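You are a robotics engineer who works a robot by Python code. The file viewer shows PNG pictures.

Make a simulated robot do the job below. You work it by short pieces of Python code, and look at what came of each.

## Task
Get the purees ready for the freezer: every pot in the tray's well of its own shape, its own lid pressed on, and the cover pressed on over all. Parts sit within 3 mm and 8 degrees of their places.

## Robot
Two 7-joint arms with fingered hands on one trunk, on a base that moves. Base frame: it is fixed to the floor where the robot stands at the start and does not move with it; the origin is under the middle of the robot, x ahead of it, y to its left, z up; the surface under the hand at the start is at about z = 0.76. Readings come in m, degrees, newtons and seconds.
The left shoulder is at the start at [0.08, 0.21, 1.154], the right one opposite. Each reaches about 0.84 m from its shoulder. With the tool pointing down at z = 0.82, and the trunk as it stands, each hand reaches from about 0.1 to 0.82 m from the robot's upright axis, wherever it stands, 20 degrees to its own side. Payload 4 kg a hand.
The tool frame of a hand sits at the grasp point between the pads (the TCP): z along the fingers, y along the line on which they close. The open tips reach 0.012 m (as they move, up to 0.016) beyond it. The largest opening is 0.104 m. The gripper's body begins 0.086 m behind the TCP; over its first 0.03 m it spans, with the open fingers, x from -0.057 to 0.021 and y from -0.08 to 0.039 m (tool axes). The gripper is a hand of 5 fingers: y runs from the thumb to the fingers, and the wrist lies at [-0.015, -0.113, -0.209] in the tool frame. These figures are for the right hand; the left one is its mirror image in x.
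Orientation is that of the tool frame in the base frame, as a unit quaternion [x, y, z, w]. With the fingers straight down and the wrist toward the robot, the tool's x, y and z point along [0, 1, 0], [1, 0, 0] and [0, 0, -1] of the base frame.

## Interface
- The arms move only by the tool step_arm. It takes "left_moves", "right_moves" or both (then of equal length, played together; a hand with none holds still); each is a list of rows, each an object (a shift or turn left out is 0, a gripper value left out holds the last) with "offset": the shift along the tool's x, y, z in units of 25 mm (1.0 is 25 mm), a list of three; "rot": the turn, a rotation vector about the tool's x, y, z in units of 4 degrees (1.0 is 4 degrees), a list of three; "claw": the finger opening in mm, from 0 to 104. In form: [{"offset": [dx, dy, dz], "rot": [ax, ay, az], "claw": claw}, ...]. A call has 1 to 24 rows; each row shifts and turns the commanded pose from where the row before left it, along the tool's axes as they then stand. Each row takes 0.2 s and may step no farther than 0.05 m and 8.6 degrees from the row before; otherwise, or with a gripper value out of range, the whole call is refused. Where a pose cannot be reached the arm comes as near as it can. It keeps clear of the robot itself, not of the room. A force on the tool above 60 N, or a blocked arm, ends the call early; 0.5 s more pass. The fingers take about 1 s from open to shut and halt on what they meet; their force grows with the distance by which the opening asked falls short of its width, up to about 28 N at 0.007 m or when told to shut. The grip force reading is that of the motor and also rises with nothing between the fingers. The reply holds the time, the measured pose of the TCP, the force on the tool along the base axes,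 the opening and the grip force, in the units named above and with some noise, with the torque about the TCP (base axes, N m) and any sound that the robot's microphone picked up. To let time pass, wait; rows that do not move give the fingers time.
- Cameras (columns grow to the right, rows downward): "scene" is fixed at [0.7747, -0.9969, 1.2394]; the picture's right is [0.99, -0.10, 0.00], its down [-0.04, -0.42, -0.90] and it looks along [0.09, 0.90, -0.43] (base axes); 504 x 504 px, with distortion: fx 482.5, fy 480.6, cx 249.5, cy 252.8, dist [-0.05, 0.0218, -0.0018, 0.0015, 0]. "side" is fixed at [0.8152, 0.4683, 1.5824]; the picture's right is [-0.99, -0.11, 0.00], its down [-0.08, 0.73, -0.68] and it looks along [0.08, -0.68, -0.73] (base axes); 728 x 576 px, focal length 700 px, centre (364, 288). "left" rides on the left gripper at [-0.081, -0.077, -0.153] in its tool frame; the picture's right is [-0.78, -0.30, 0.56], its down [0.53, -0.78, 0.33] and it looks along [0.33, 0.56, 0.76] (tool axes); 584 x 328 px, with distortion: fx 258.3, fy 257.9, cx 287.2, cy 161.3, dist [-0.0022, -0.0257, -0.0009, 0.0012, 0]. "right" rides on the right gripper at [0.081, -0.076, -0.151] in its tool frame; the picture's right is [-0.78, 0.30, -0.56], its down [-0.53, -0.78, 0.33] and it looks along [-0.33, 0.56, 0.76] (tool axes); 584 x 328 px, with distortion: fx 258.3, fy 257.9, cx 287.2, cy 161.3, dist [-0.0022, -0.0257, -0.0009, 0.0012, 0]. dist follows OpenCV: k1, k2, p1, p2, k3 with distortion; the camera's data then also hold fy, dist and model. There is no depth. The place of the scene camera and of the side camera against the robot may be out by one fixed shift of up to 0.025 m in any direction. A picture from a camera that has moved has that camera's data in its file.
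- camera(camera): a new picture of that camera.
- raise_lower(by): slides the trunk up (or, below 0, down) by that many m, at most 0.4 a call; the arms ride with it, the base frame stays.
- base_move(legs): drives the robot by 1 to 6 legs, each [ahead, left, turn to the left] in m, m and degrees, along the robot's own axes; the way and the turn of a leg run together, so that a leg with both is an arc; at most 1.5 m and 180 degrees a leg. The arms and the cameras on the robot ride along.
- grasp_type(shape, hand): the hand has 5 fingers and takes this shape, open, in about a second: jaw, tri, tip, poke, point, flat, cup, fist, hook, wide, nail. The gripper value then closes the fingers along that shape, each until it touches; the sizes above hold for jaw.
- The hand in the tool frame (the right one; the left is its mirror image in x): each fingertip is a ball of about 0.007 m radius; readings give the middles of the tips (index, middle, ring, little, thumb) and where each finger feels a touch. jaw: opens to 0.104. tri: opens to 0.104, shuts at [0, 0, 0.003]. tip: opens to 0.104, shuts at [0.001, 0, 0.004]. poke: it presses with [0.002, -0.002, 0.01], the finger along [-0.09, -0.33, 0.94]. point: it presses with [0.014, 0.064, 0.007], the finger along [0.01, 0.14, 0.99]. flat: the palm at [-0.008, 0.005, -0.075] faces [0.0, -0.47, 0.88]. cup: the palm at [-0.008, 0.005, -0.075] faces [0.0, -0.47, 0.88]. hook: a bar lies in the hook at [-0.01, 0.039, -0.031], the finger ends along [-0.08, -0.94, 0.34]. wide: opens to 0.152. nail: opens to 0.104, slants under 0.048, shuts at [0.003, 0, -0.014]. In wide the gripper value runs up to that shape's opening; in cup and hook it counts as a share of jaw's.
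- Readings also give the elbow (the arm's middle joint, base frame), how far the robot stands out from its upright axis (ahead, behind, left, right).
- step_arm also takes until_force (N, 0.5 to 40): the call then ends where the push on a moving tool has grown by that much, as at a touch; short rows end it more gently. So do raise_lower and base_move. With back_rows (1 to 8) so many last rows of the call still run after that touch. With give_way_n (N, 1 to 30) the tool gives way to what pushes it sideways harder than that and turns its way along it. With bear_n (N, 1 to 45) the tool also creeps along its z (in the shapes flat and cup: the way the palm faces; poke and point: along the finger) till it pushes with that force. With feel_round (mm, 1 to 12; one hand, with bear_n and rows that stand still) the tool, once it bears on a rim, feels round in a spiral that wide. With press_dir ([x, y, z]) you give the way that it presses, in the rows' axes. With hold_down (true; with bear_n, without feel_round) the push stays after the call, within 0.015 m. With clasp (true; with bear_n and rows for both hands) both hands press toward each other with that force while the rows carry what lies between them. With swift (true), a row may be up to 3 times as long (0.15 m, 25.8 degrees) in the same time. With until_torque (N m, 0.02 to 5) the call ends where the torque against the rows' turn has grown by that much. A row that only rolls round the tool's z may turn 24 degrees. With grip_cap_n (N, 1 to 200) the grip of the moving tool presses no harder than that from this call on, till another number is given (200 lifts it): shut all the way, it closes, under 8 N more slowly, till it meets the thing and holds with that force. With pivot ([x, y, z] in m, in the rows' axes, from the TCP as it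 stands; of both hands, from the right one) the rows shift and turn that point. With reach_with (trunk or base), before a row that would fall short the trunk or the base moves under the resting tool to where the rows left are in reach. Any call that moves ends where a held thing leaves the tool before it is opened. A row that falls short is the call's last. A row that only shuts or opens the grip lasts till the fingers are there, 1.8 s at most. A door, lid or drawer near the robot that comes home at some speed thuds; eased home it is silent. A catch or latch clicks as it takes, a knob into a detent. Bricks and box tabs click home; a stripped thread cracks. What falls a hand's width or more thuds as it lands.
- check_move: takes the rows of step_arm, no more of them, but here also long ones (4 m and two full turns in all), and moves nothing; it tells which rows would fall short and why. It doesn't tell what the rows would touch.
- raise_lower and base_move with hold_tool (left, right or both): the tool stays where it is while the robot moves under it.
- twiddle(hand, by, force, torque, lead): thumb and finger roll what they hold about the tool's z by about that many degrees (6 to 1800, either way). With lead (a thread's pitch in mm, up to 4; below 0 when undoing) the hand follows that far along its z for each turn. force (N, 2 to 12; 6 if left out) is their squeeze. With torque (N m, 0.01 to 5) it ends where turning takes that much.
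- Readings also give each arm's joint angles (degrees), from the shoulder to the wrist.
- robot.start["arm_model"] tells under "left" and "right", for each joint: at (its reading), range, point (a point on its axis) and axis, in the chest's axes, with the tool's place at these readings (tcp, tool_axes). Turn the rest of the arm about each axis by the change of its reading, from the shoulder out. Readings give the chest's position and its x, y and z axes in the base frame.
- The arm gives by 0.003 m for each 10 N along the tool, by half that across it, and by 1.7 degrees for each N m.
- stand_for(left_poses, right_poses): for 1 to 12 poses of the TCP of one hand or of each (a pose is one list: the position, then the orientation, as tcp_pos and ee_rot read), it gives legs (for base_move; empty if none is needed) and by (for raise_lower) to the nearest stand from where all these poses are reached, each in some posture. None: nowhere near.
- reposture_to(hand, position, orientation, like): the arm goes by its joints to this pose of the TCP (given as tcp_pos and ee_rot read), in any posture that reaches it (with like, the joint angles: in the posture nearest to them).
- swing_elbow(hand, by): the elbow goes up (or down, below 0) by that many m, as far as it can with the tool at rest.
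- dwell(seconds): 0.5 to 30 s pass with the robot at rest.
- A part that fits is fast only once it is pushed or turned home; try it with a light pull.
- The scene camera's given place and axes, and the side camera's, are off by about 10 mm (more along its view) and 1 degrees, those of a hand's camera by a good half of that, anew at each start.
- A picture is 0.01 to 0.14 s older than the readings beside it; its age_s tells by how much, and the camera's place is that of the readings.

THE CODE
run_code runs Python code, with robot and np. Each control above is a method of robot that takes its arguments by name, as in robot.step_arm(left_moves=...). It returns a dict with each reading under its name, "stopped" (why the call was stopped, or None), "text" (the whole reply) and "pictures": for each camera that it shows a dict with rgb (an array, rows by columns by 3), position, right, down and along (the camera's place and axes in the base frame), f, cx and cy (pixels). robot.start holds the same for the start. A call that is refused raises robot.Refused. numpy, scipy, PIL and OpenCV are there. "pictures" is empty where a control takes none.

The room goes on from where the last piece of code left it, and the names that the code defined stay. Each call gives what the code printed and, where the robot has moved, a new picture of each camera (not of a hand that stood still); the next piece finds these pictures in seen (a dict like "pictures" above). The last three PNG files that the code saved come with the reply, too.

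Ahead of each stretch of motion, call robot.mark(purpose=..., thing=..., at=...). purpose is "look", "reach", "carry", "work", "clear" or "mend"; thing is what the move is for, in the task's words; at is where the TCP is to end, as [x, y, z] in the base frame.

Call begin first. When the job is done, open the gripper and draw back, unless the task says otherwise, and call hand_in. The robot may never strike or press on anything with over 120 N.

Request:
begin()

```text
The code runs in /workdir/runs/start0.
t: 0.0
left_tcp_pos: [0.5311, 0.2037, 1.0071]
left_ee_rot: [0.707, 0.707, 0.0, 0.0]
left_force: [0.1, 0.2, 0.2]
left_torque: [-0.02, -0.04, 0.03]
left_gripper_width: 0.1034
left_gripper_force: 0.1
left_shape: jaw
left_fingertips: [[-0.007, 0.0581, 0.0033], [0.0114, 0.0591, 0.0042], [0.028, 0.0599, 0.0007], [0.0439, 0.0565, -0.0181], [-0.0001, -0.0584, 0.0018]]
left_joint angles: [1.8, 49.0, -0.5, 103.4, 1.3, -115.3, -0.4]
left_elbow: [0.295, 0.2153, 0.9446]
right_tcp_pos: [0.5324, -0.2254, 0.9768]
right_ee_rot: [0.707, 0.707, 0.0, -0.001]
right_force: [0.0, -0.9, 0.0]
right_torque: [0.02, 0.01, -0.02]
right_gripper_width: 0.1037
right_gripper_force: 0.1
right_shape: jaw
right_fingertips: [[0.0067, 0.0589, 0.0031], [-0.011, 0.0594, 0.0036], [-0.0279, 0.0588, 0.0002], [-0.0423, 0.0568, -0.0189], [0.0, -0.0597, 0.0024]]
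right_joint angles: [1.7, 43.7, 4.4, 103.7, 0.6, -110.4, -5.5]
right_elbow: [0.2749, -0.2128, 0.9238]
trunk travel left (down, up): [-0.529, 0.311]
robot x, y, heading: [-0.0002, 0.0001, -0.2]
stands out: [0.609, 0.27, 0.277, 0.288]
chest position: [0.003, -0.0001, 1.1554]
chest axes: [[1.0, 0.0, -0.0029], [0.0, 1.0, 0.0], [0.0029, 0.0, 1.0]]
at 0 s; pictures: scene, right, left, side
```

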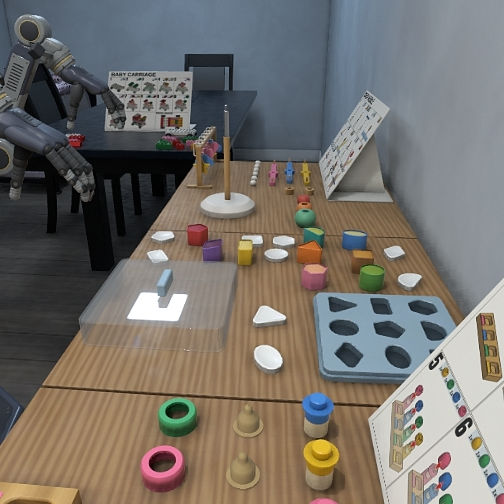

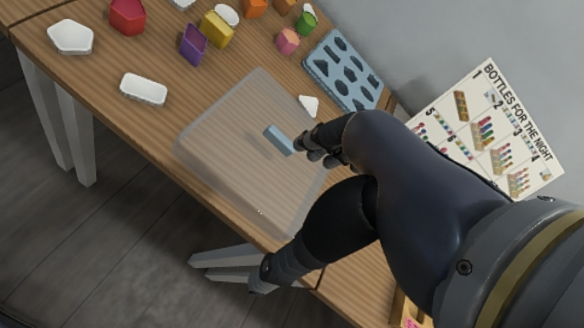

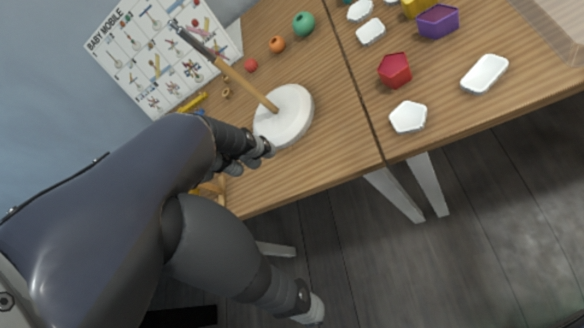

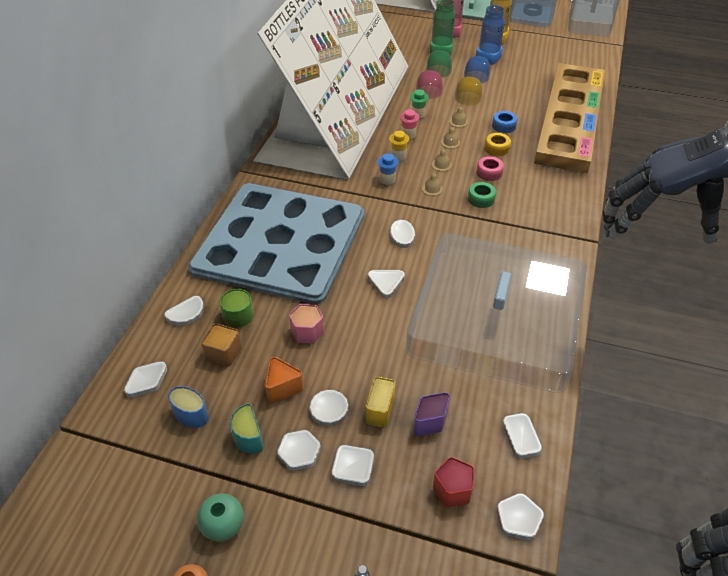

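```python
import numpy as np, cv2, os, json
from PIL import Image
print(os.getcwd(), os.listdir('.'))
S=robot.start
print(S.keys())
for k,v in S['pictures'].items():
    print(k,{a:(b if a!='rgb' else b.shape) for a,b in v.items()})
print(S['arm_model'])
P0=S['pictures']
def crop(pic,box,sc,name):
    im=Image.fromarray(pic['rgb'] if isinstance(pic,dict) else pic).crop(box)
    im=im.resize((int(im.width*sc),int(im.height*sc)),Image.LANCZOS); im.save(name); return im
crop(P0['side'],(100,170,620,560),3,'a.png')
crop(P0['scene'],(70,200,480,400),4,'b.png')
crop(P0['right'],(0,0,420,260),3.5,'c.png')
```

```text
/workdir/runs/start0 ['now.json', '.link', '.new', '.mark', '.shown', 'printed.txt', 'pics']
dict_keys(['stopped', 'text', 't', 'left_tcp_pos', 'left_ee_rot', 'left_force', 'left_torque', 'left_gripper_width', 'left_gripper_force', 'left_shape', 'left_fingertips', 'left_joint angles', 'left_elbow', 'right_tcp_pos', 'right_ee_rot', 'right_force', 'right_torque', 'right_gripper_width', 'right_gripper_force', 'right_shape', 'right_fingertips', 'right_joint angles', 'right_elbow', 'trunk travel left (down, up)', 'robot x, y, heading', 'stands out', 'chest position', 'chest axes', 'pictures', 'arm_model'])
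scene {'position': array([ 0.7747, -0.9969,  1.2394]), 'right': array([ 0.995 , -0.0999,  0.    ]), 'down': array([-0.0425, -0.4235, -0.9049]), 'along': array([ 0.0904,  0.9004, -0.4256]), 'f': 482.5, 'cx': 249.5, 'cy': 252.8, 'fy': 480.6, 'dist': array([-0.05  ,  0.0218, -0.0018,  0.0015,  0.    ]), 'model': 'radial', 'age_s': 0.101, 'rgb': (504, 504, 3)}
right {'position': array([ 0.4576, -0.1449,  1.1269]), 'right': array([ 0.2971, -0.7744,  0.5586]), 'down': array([-0.7769, -0.5362, -0.3301]), 'along': array([ 0.5551, -0.336 , -0.7609]), 'f': 258.3, 'cx': 287.2, 'cy': 161.3, 'fy': 257.9, 'dist': array([-0.0022, -0.0257, -0.0009,  0.0012,  0.    ]), 'model': 'radial', 'age_s': 0.022, 'rgb': (328, 584, 3)}
left {'position': array([0.4547, 0.1228, 1.1604]), 'right': array([-0.2973, -0.7759, -0.5564]), 'down': array([-0.7768,  0.5355, -0.3315]), 'along': array([ 0.5552,  0.3337, -0.7619]), 'f': 258.3, 'cx': 287.2, 'cy': 161.3, 'fy': 257.9, 'dist': array([-0.0022, -0.0257, -0.0009,  0.0012,  0.    ]), 'model': 'radial', 'age_s': 0.031, 'rgb': (328, 584, 3)}
side {'position': array([0.8152, 0.4683, 1.5824]), 'right': array([-0.9936, -0.1125,  0.    ]), 'down': array([-0.0823,  0.7267, -0.682 ]), 'along': array([ 0.0768, -0.6777, -0.7313]), 'f': 700.5, 'cx': 364.0, 'cy': 288.0, 'age_s': 0.088, 'rgb': (576, 728, 3)}
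{'left': {'at': [1.84, 48.99, -0.52, 103.43, 1.35, -115.32, -0.39], 'range': [[-107.0, 107.0], [-66.0, 124.0], [-147.0, 147.0], [2.0, 147.0], [-164.0, 164.0], [-115.0, 115.0], [-172.0, 172.0]], 'point': [[0.0765, 0.21, 0.0703], [0.0767, 0.21, 0.0003], [0.1447, 0.2122, -0.0585], [0.2904, 0.2171, -0.211], [0.3169, 0.2171, -0.1166], [0.4108, 0.2184, 0.0645], [0.4532, 0.2184, 0.0088]], 'axis': [[-0.0029, 0.0, 1.0], [0.0321, -0.9995, 0.0001], [-0.7561, -0.0242, 0.654], [0.0262, -0.9996, -0.0067], [-0.4604, -0.0061, -0.8877], [0.0054, -1.0, 0.0041], [-0.6056, 0.0001, 0.7958]], 'slides': [False, False, False, False, False, False, False], 'tcp': [0.5253, 0.2034, -0.1442], 'tool_axes': [[0.0001, 1.0, 0.0], [1.0, -0.0001, 0.0047], [0.0047, 0.0, -1.0]]}, 'right': {'at': [1.68, 43.68, 4.41, 103.72, 0.56, -110.37, -5.5], 'range': [[-107.0, 107.0], [-66.0, 124.0], [-147.0, 147.0], [2.0, 147.0], [-164.0, 164.0], [-115.0, 115.0], [-172.0, 172.0]], 'point': [[0.0765, -0.21, 0.0703], [0.0767, -0.21, 0.0003], [0.139, -0.2118, -0.0646], [0.2701, -0.2141, -0.2299], [0.3043, -0.2219, -0.1383], [0.4128, -0.2403, 0.0335], [0.4551, -0.2403, -0.0222]], 'axis': [[0.0029, 0.0, -1.0], [-0.0292, -0.9996, 0.0], [0.6924, -0.0202, -0.7212], [-0.0846, -0.995, -0.0533], [0.5318, -0.0904, 0.842], [-0.0764, -0.9954, -0.0586], [0.6055, 0.0004, -0.7958]], 'slides': [False, False, False, False, False, False, False], 'tcp': [0.5272, -0.2252, -0.1752], 'tool_axes': [[0.0001, 1.0, 0.0006], [1.0, -0.0001, 0.0046], [0.0046, 0.0006, -1.0]]}}
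at 0 s; pictures: a.png, b.png, c.png
```

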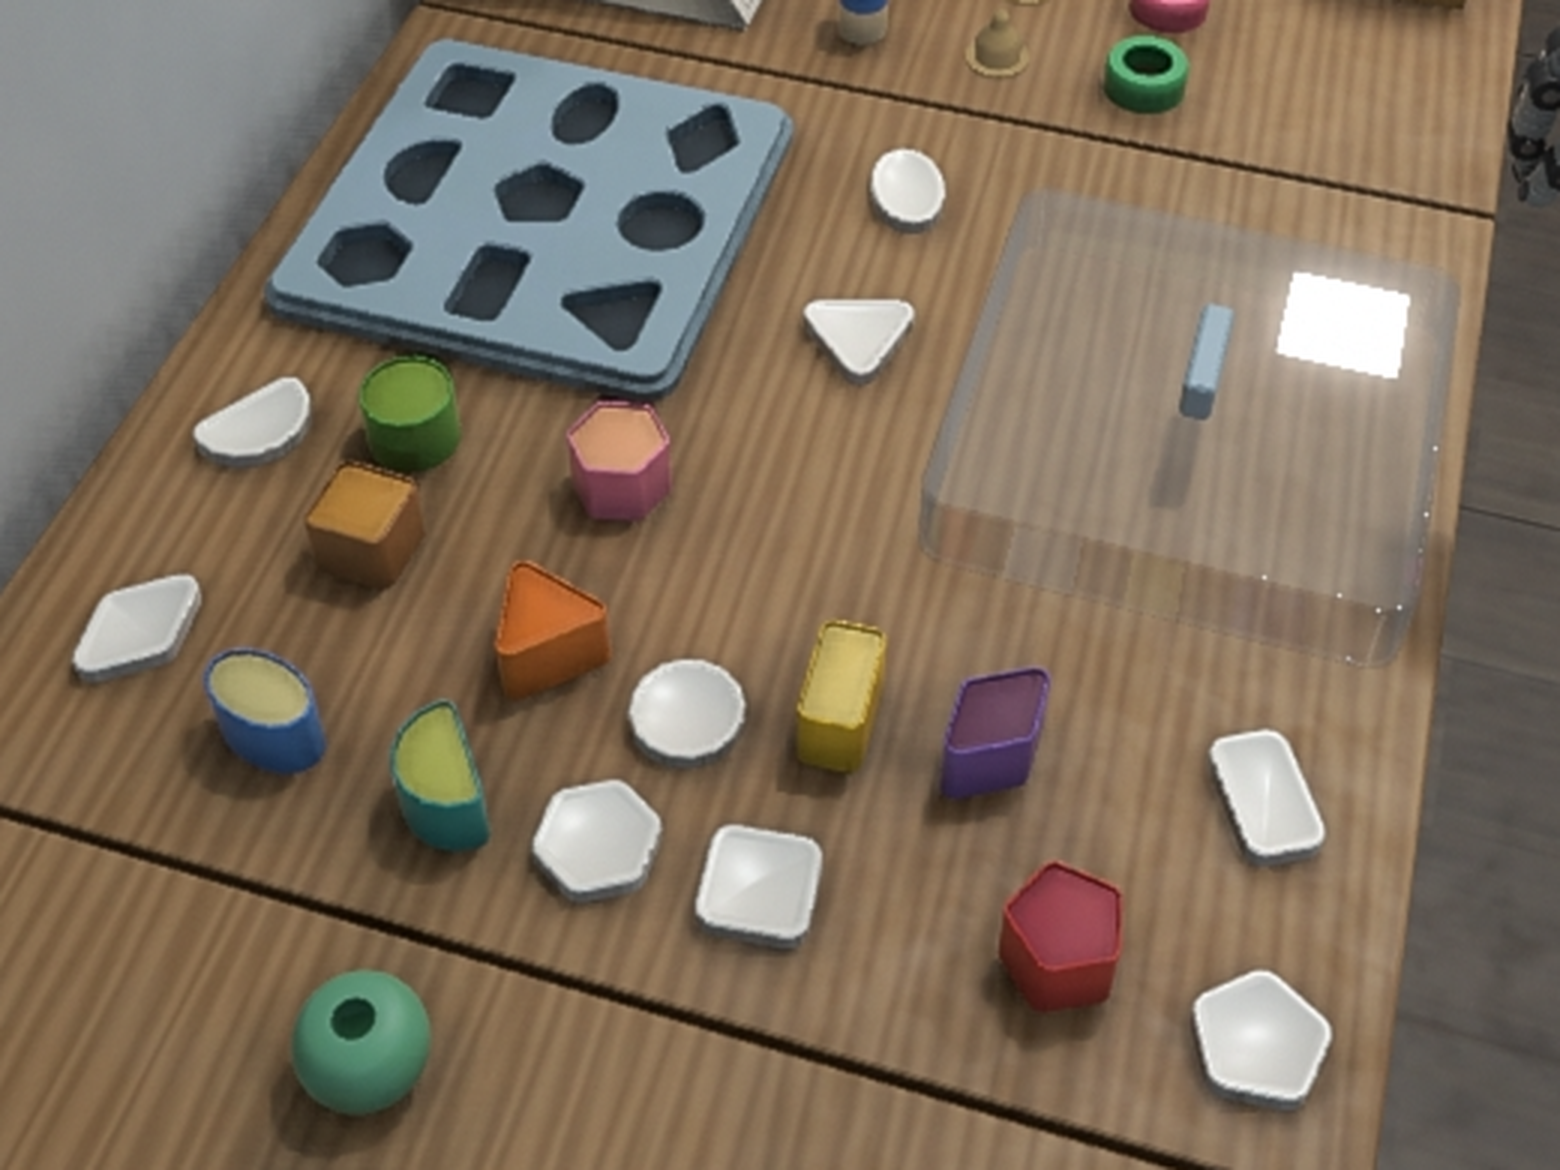

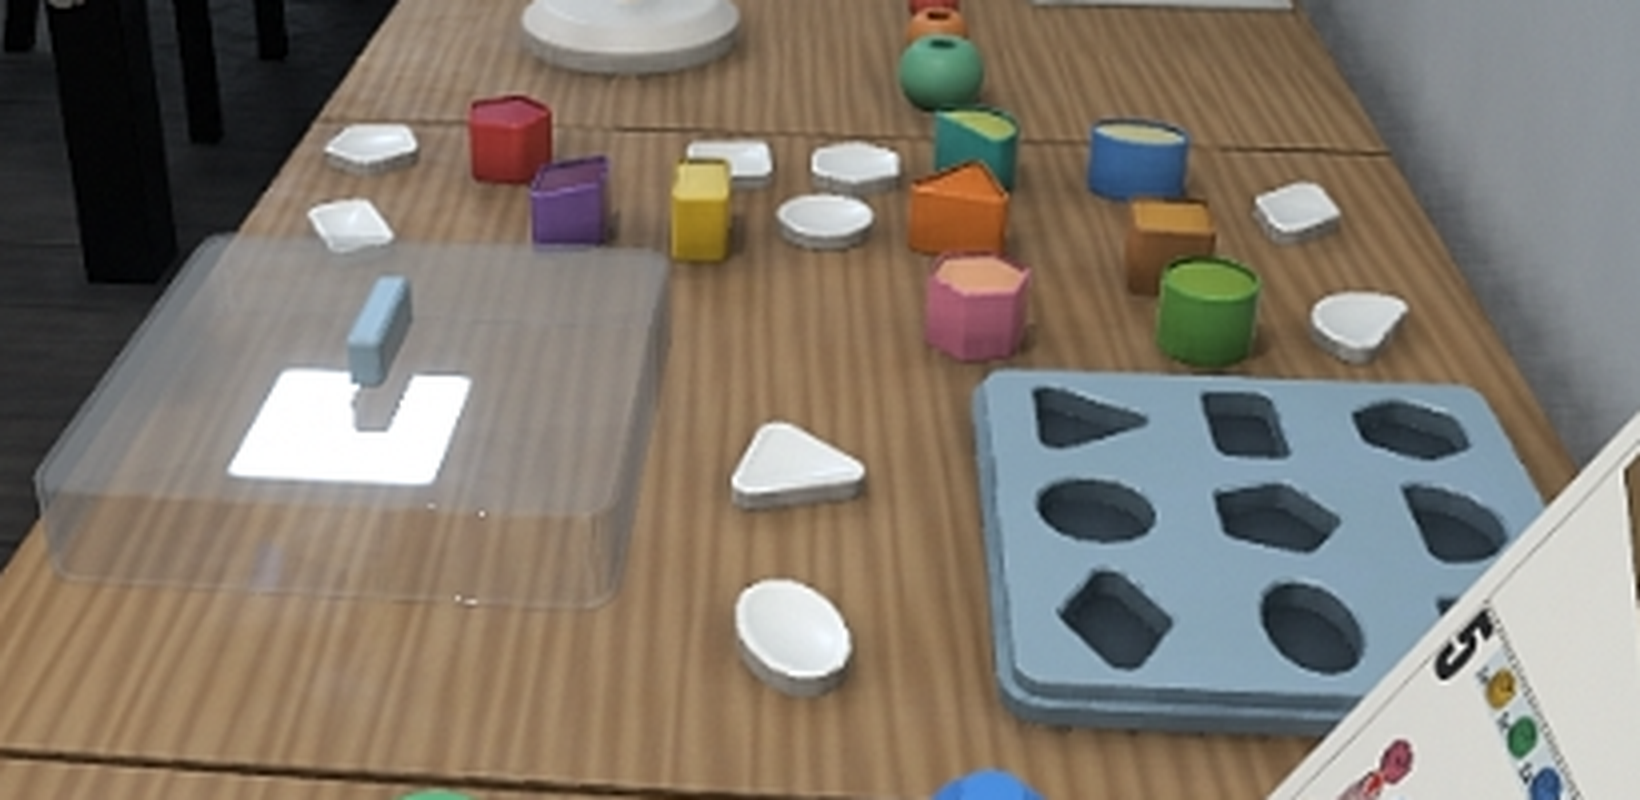

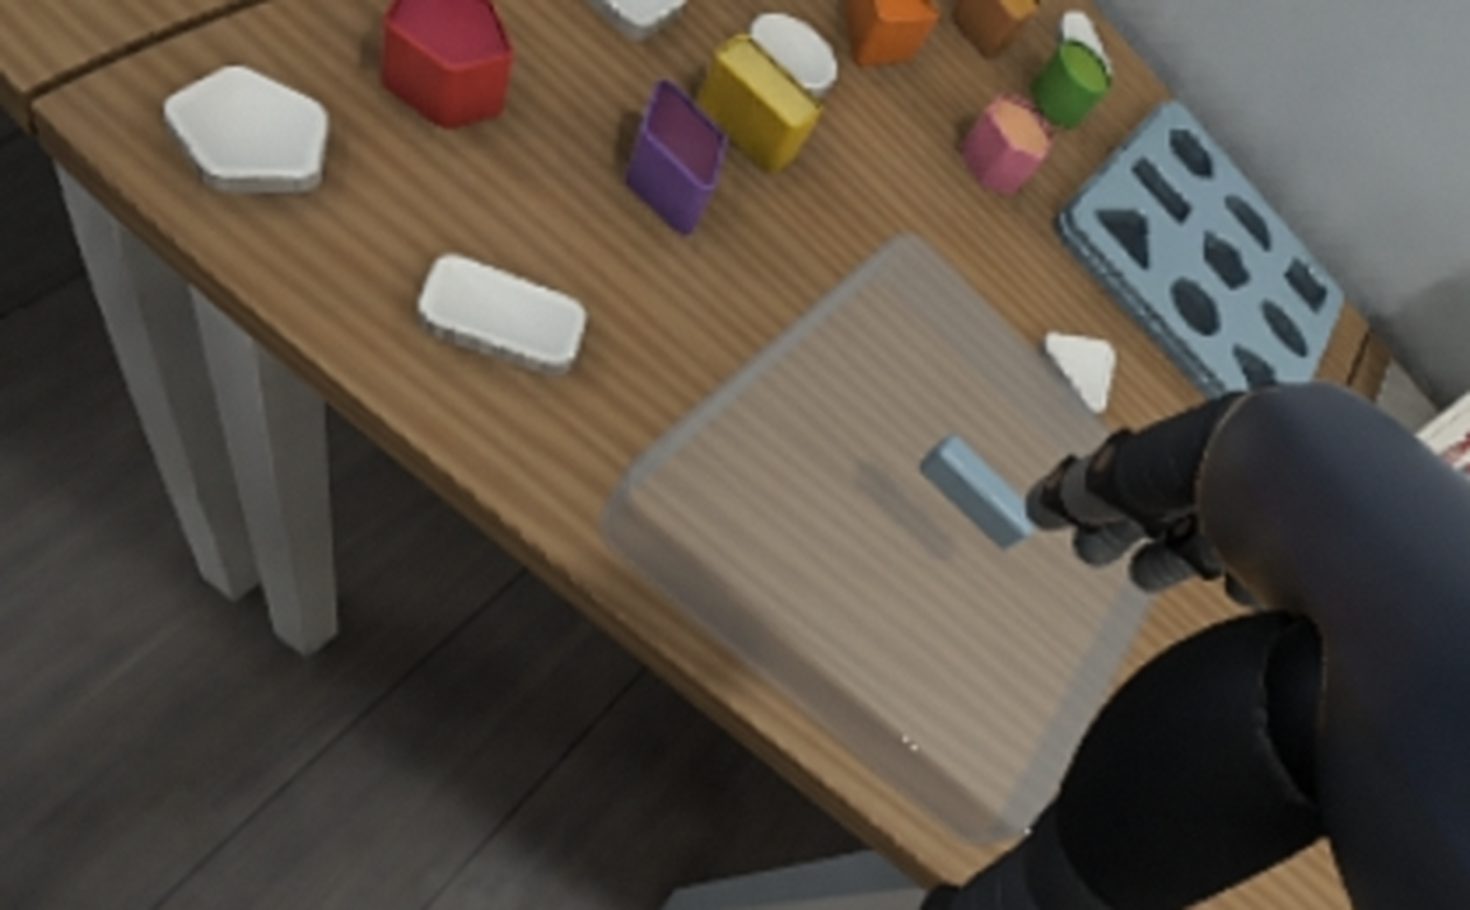

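```python
import time
from scipy.spatial.transform import Rotation as Rot
def avgpic(cam,n=6):
    ims=[];
    for i in range(n):
        r=robot.camera(camera=cam); p=r['pictures'][cam]; ims.append(p['rgb'].astype(np.float32))
    p=dict(p); p['rgb']=np.clip(np.mean(ims,0)+.5,0,255).astype(np.uint8); p['f32']=np.mean(ims,0)
    p['read']={k:v for k,v in r.items() if k not in('pictures',)}
    return p
t0=time.time()
A0={c:avgpic(c,8) for c in ['side','scene','left','right']}
print(time.time()-t0, A0['right']['read'].get('t'), A0['right']['read'].keys())
def camRT(p):
    R=np.array([p['right'],p['down'],p['along']],float)
    u,s,vt=np.linalg.svd(R); R=u@vt
    return R,np.array(p['position'],float)
def proj(p,X):
    R,c=camRT(p); X=np.asarray(X,float); Y=(X-c)@R.T
    x=Y[...,0]/Y[...,2]; y=Y[...,1]/Y[...,2]
    d=p.get('dist')
    if d is not None:
        k1,k2,p1,p2,k3=d; r2=x*x+y*y; rad=1+k1*r2+k2*r2*r2+k3*r2**3
        x,y=x*rad+2*p1*x*y+p2*(r2+2*x*x), y*rad+p1*(r2+2*y*y)+2*p2*x*y
    return np.stack([p['f']*x+p['cx'],p.get('fy',p['f'])*y+p['cy']],-1)
def ray(p,uv):
    R,c=camRT(p); uv=np.asarray(uv,float)
    xd=(uv[...,0]-p['cx'])/p['f']; yd=(uv[...,1]-p['cy'])/p.get('fy',p['f']); x,y=xd.copy(),yd.copy()
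    d=p.get('dist')
    if d is not None:
        k1,k2,p1,p2,k3=d
        for _ in range(25):
            r2=x*x+y*y; rad=1+k1*r2+k2*r2*r2+k3*r2**3
            x,y=(xd-2*p1*x*y-p2*(r2+2*x*x))/rad,(yd-p1*(r2+2*y*y)-2*p2*x*y)/rad
    v=np.stack([x,y,np.ones_like(x)],-1)@R
    return c,v/np.linalg.norm(v,axis=-1,keepdims=True)
def onz(p,uv,z):
    c,v=ray(p,uv); t=(z-c[2])/v[...,2]; return c+v*t[...,None]
def ortho(p,z,xr,yr,res=0.0005,grid=0.05):
    # picture up = +x, picture left = +y
    xs=np.arange(xr[1],xr[0],-res); ys=np.arange(yr[1],yr[0],-res)
    X,Y=np.meshgrid(xs,ys,indexing='ij'); uv=proj(p,np.stack([X,Y,np.full_like(X,z)],-1)).astype(np.float32)
    im=cv2.remap(p['rgb'],uv[...,0],uv[...,1],cv2.INTER_CUBIC)
    if grid:
        for x in np.arange(np.ceil(xr[0]/grid)*grid,xr[1],grid):
            r=int(round((xr[1]-x)/res)); cv2.line(im,(0,r),(12,r),(255,255,0),1); cv2.putText(im,'%.2f'%x,(14,r+4),0,0.45,(255,255,0),1)
        for y in np.arange(np.ceil(yr[0]/grid)*grid,yr[1],grid):
            c=int(round((yr[1]-y)/res)); cv2.line(im,(c,0),(c,12),(255,255,0),1); cv2.putText(im,'%.2f'%y,(c-18,26),0,0.45,(255,255,0),1)
    return im
Image.fromarray(ortho(A0['side'],0.77,(0.5,1.2),(-0.55,0.2),0.0006)).save('a.png')
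Image.fromarray(ortho(A0['scene'],0.77,(0.5,1.2),(-0.55,0.2),0.0006)).save('b.png')
Image.fromarray(ortho(A0['right'],0.77,(0.5,1.2),(-0.55,0.2),0.0006)).save('c.png')
```

```text
14.242716312408447 None dict_keys(['stopped', 'text', 'taken'])
at 0 s; pictures: a.png, b.png, c.png
```

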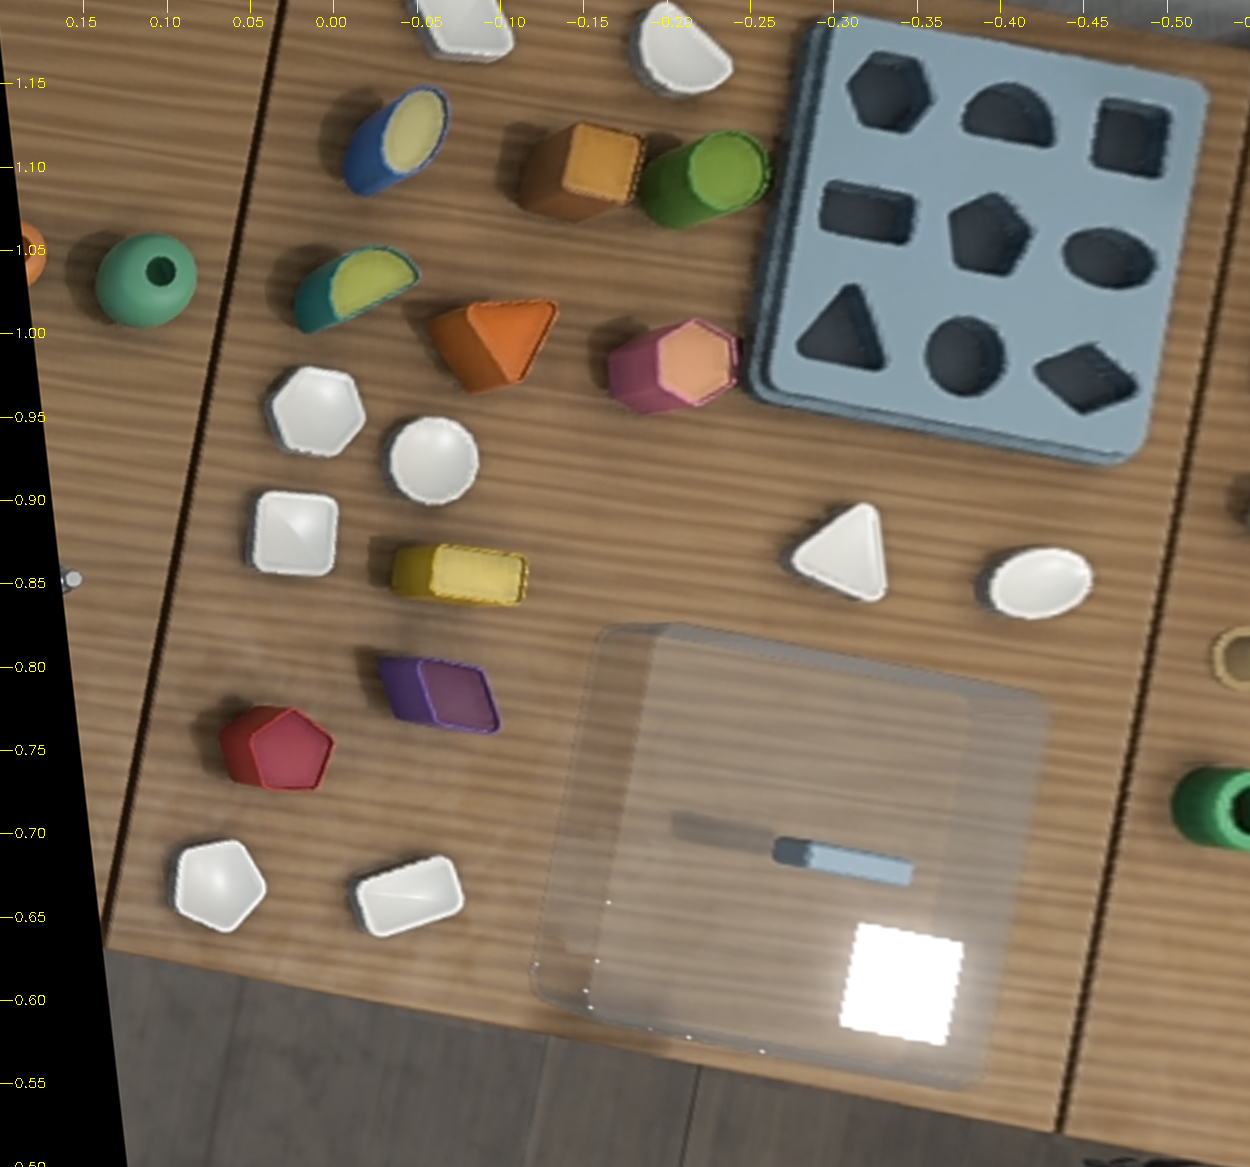

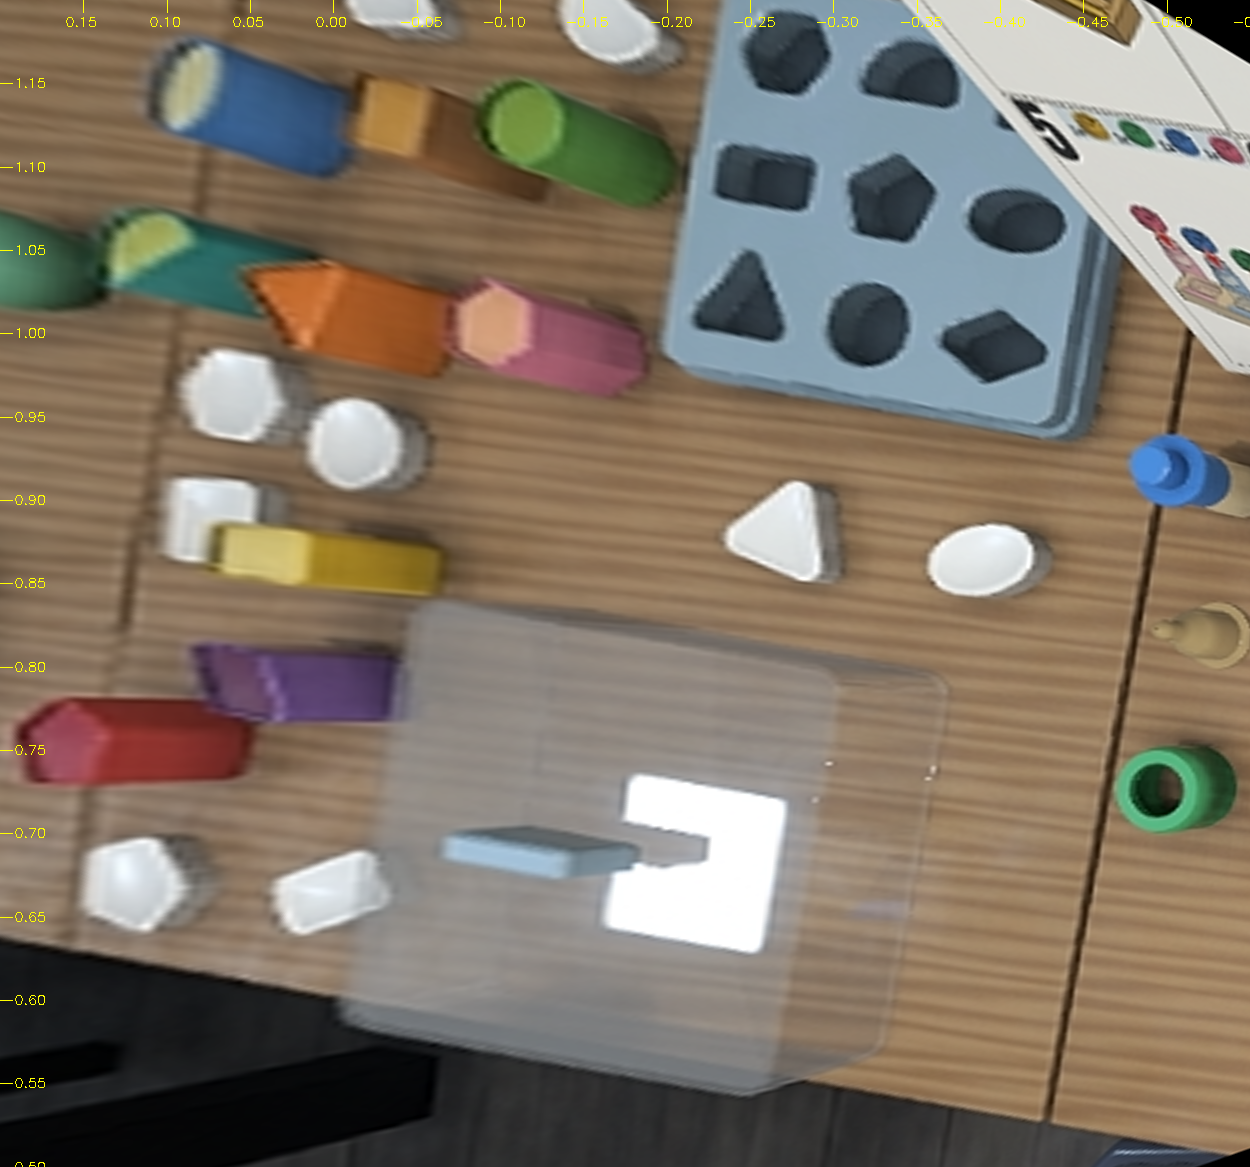

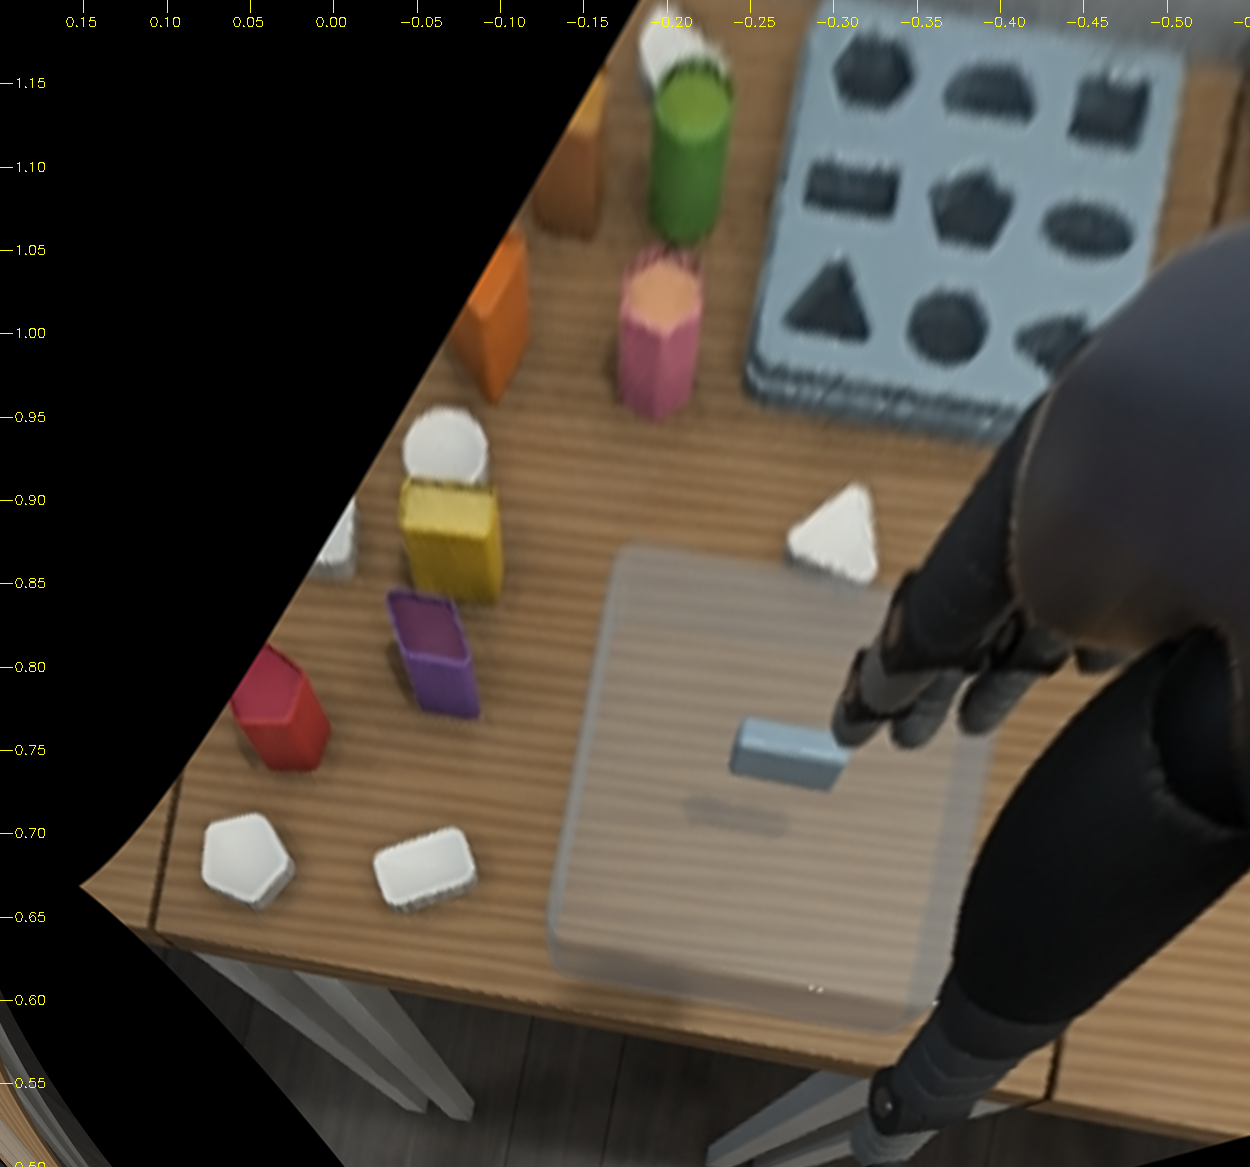

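```python
def gam(im,g=0.6): return (255*(im/255.)**g).astype(np.uint8)
crop(gam(A0['scene']['rgb']),(0,0,260,504),3,'a.png')
crop(gam(A0['right']['rgb'],0.7),(0,0,584,328),2.5,'b.png')
crop(gam(A0['left']['rgb'],0.7),(0,0,584,328),2.5,'c.png')
def Rdown(yaw):
    return Rot.from_euler('z',yaw,degrees=True)*Rot.from_matrix(np.array([[0,1,0],[1,0,0],[0,0,-1.]]).T)
def pose(p,yaw): return list(map(float,p))+list(map(float,Rdown(yaw).as_quat()))
for ps in ([pose([1.11,-0.46,0.8],0)],[pose([1.11,-0.46,0.8],0),pose([1.18,-0.07,0.78],0),pose([0.67,0.07,0.78],0)],[pose([1.11,-0.46,0.8],60),pose([1.14,-0.32,0.8],-60)],[pose([1.5,-0.2,0.8],0)]):
    try:
        r=robot.stand_for(right_poses=ps); print(r)
    except Exception as e: print(e)
```

```text
{'stopped': None, 'text': 'legs: [[0.375, -0.15, 0.0], [0.0, 0.0, 30.0]]\nby: -0.1', 'legs': [[0.375, -0.15, 0.0], [0.0, 0.0, 30.0]], 'by': -0.1, 'pictures': {}}
{'stopped': None, 'text': 'legs: [[0.375, -0.15, 0.0], [0.0, 0.0, 60.0]]\nby: -0.1', 'legs': [[0.375, -0.15, 0.0], [0.0, 0.0, 60.0]], 'by': -0.1, 'pictures': {}}
{'stopped': None, 'text': 'legs: None\nby: None', 'legs': None, 'by': None, 'pictures': {}}
{'stopped': None, 'text': 'legs: None\nby: None', 'legs': None, 'by': None, 'pictures': {}}
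at 0 s; pictures: scene, side, a.png, b.png, c.png
```

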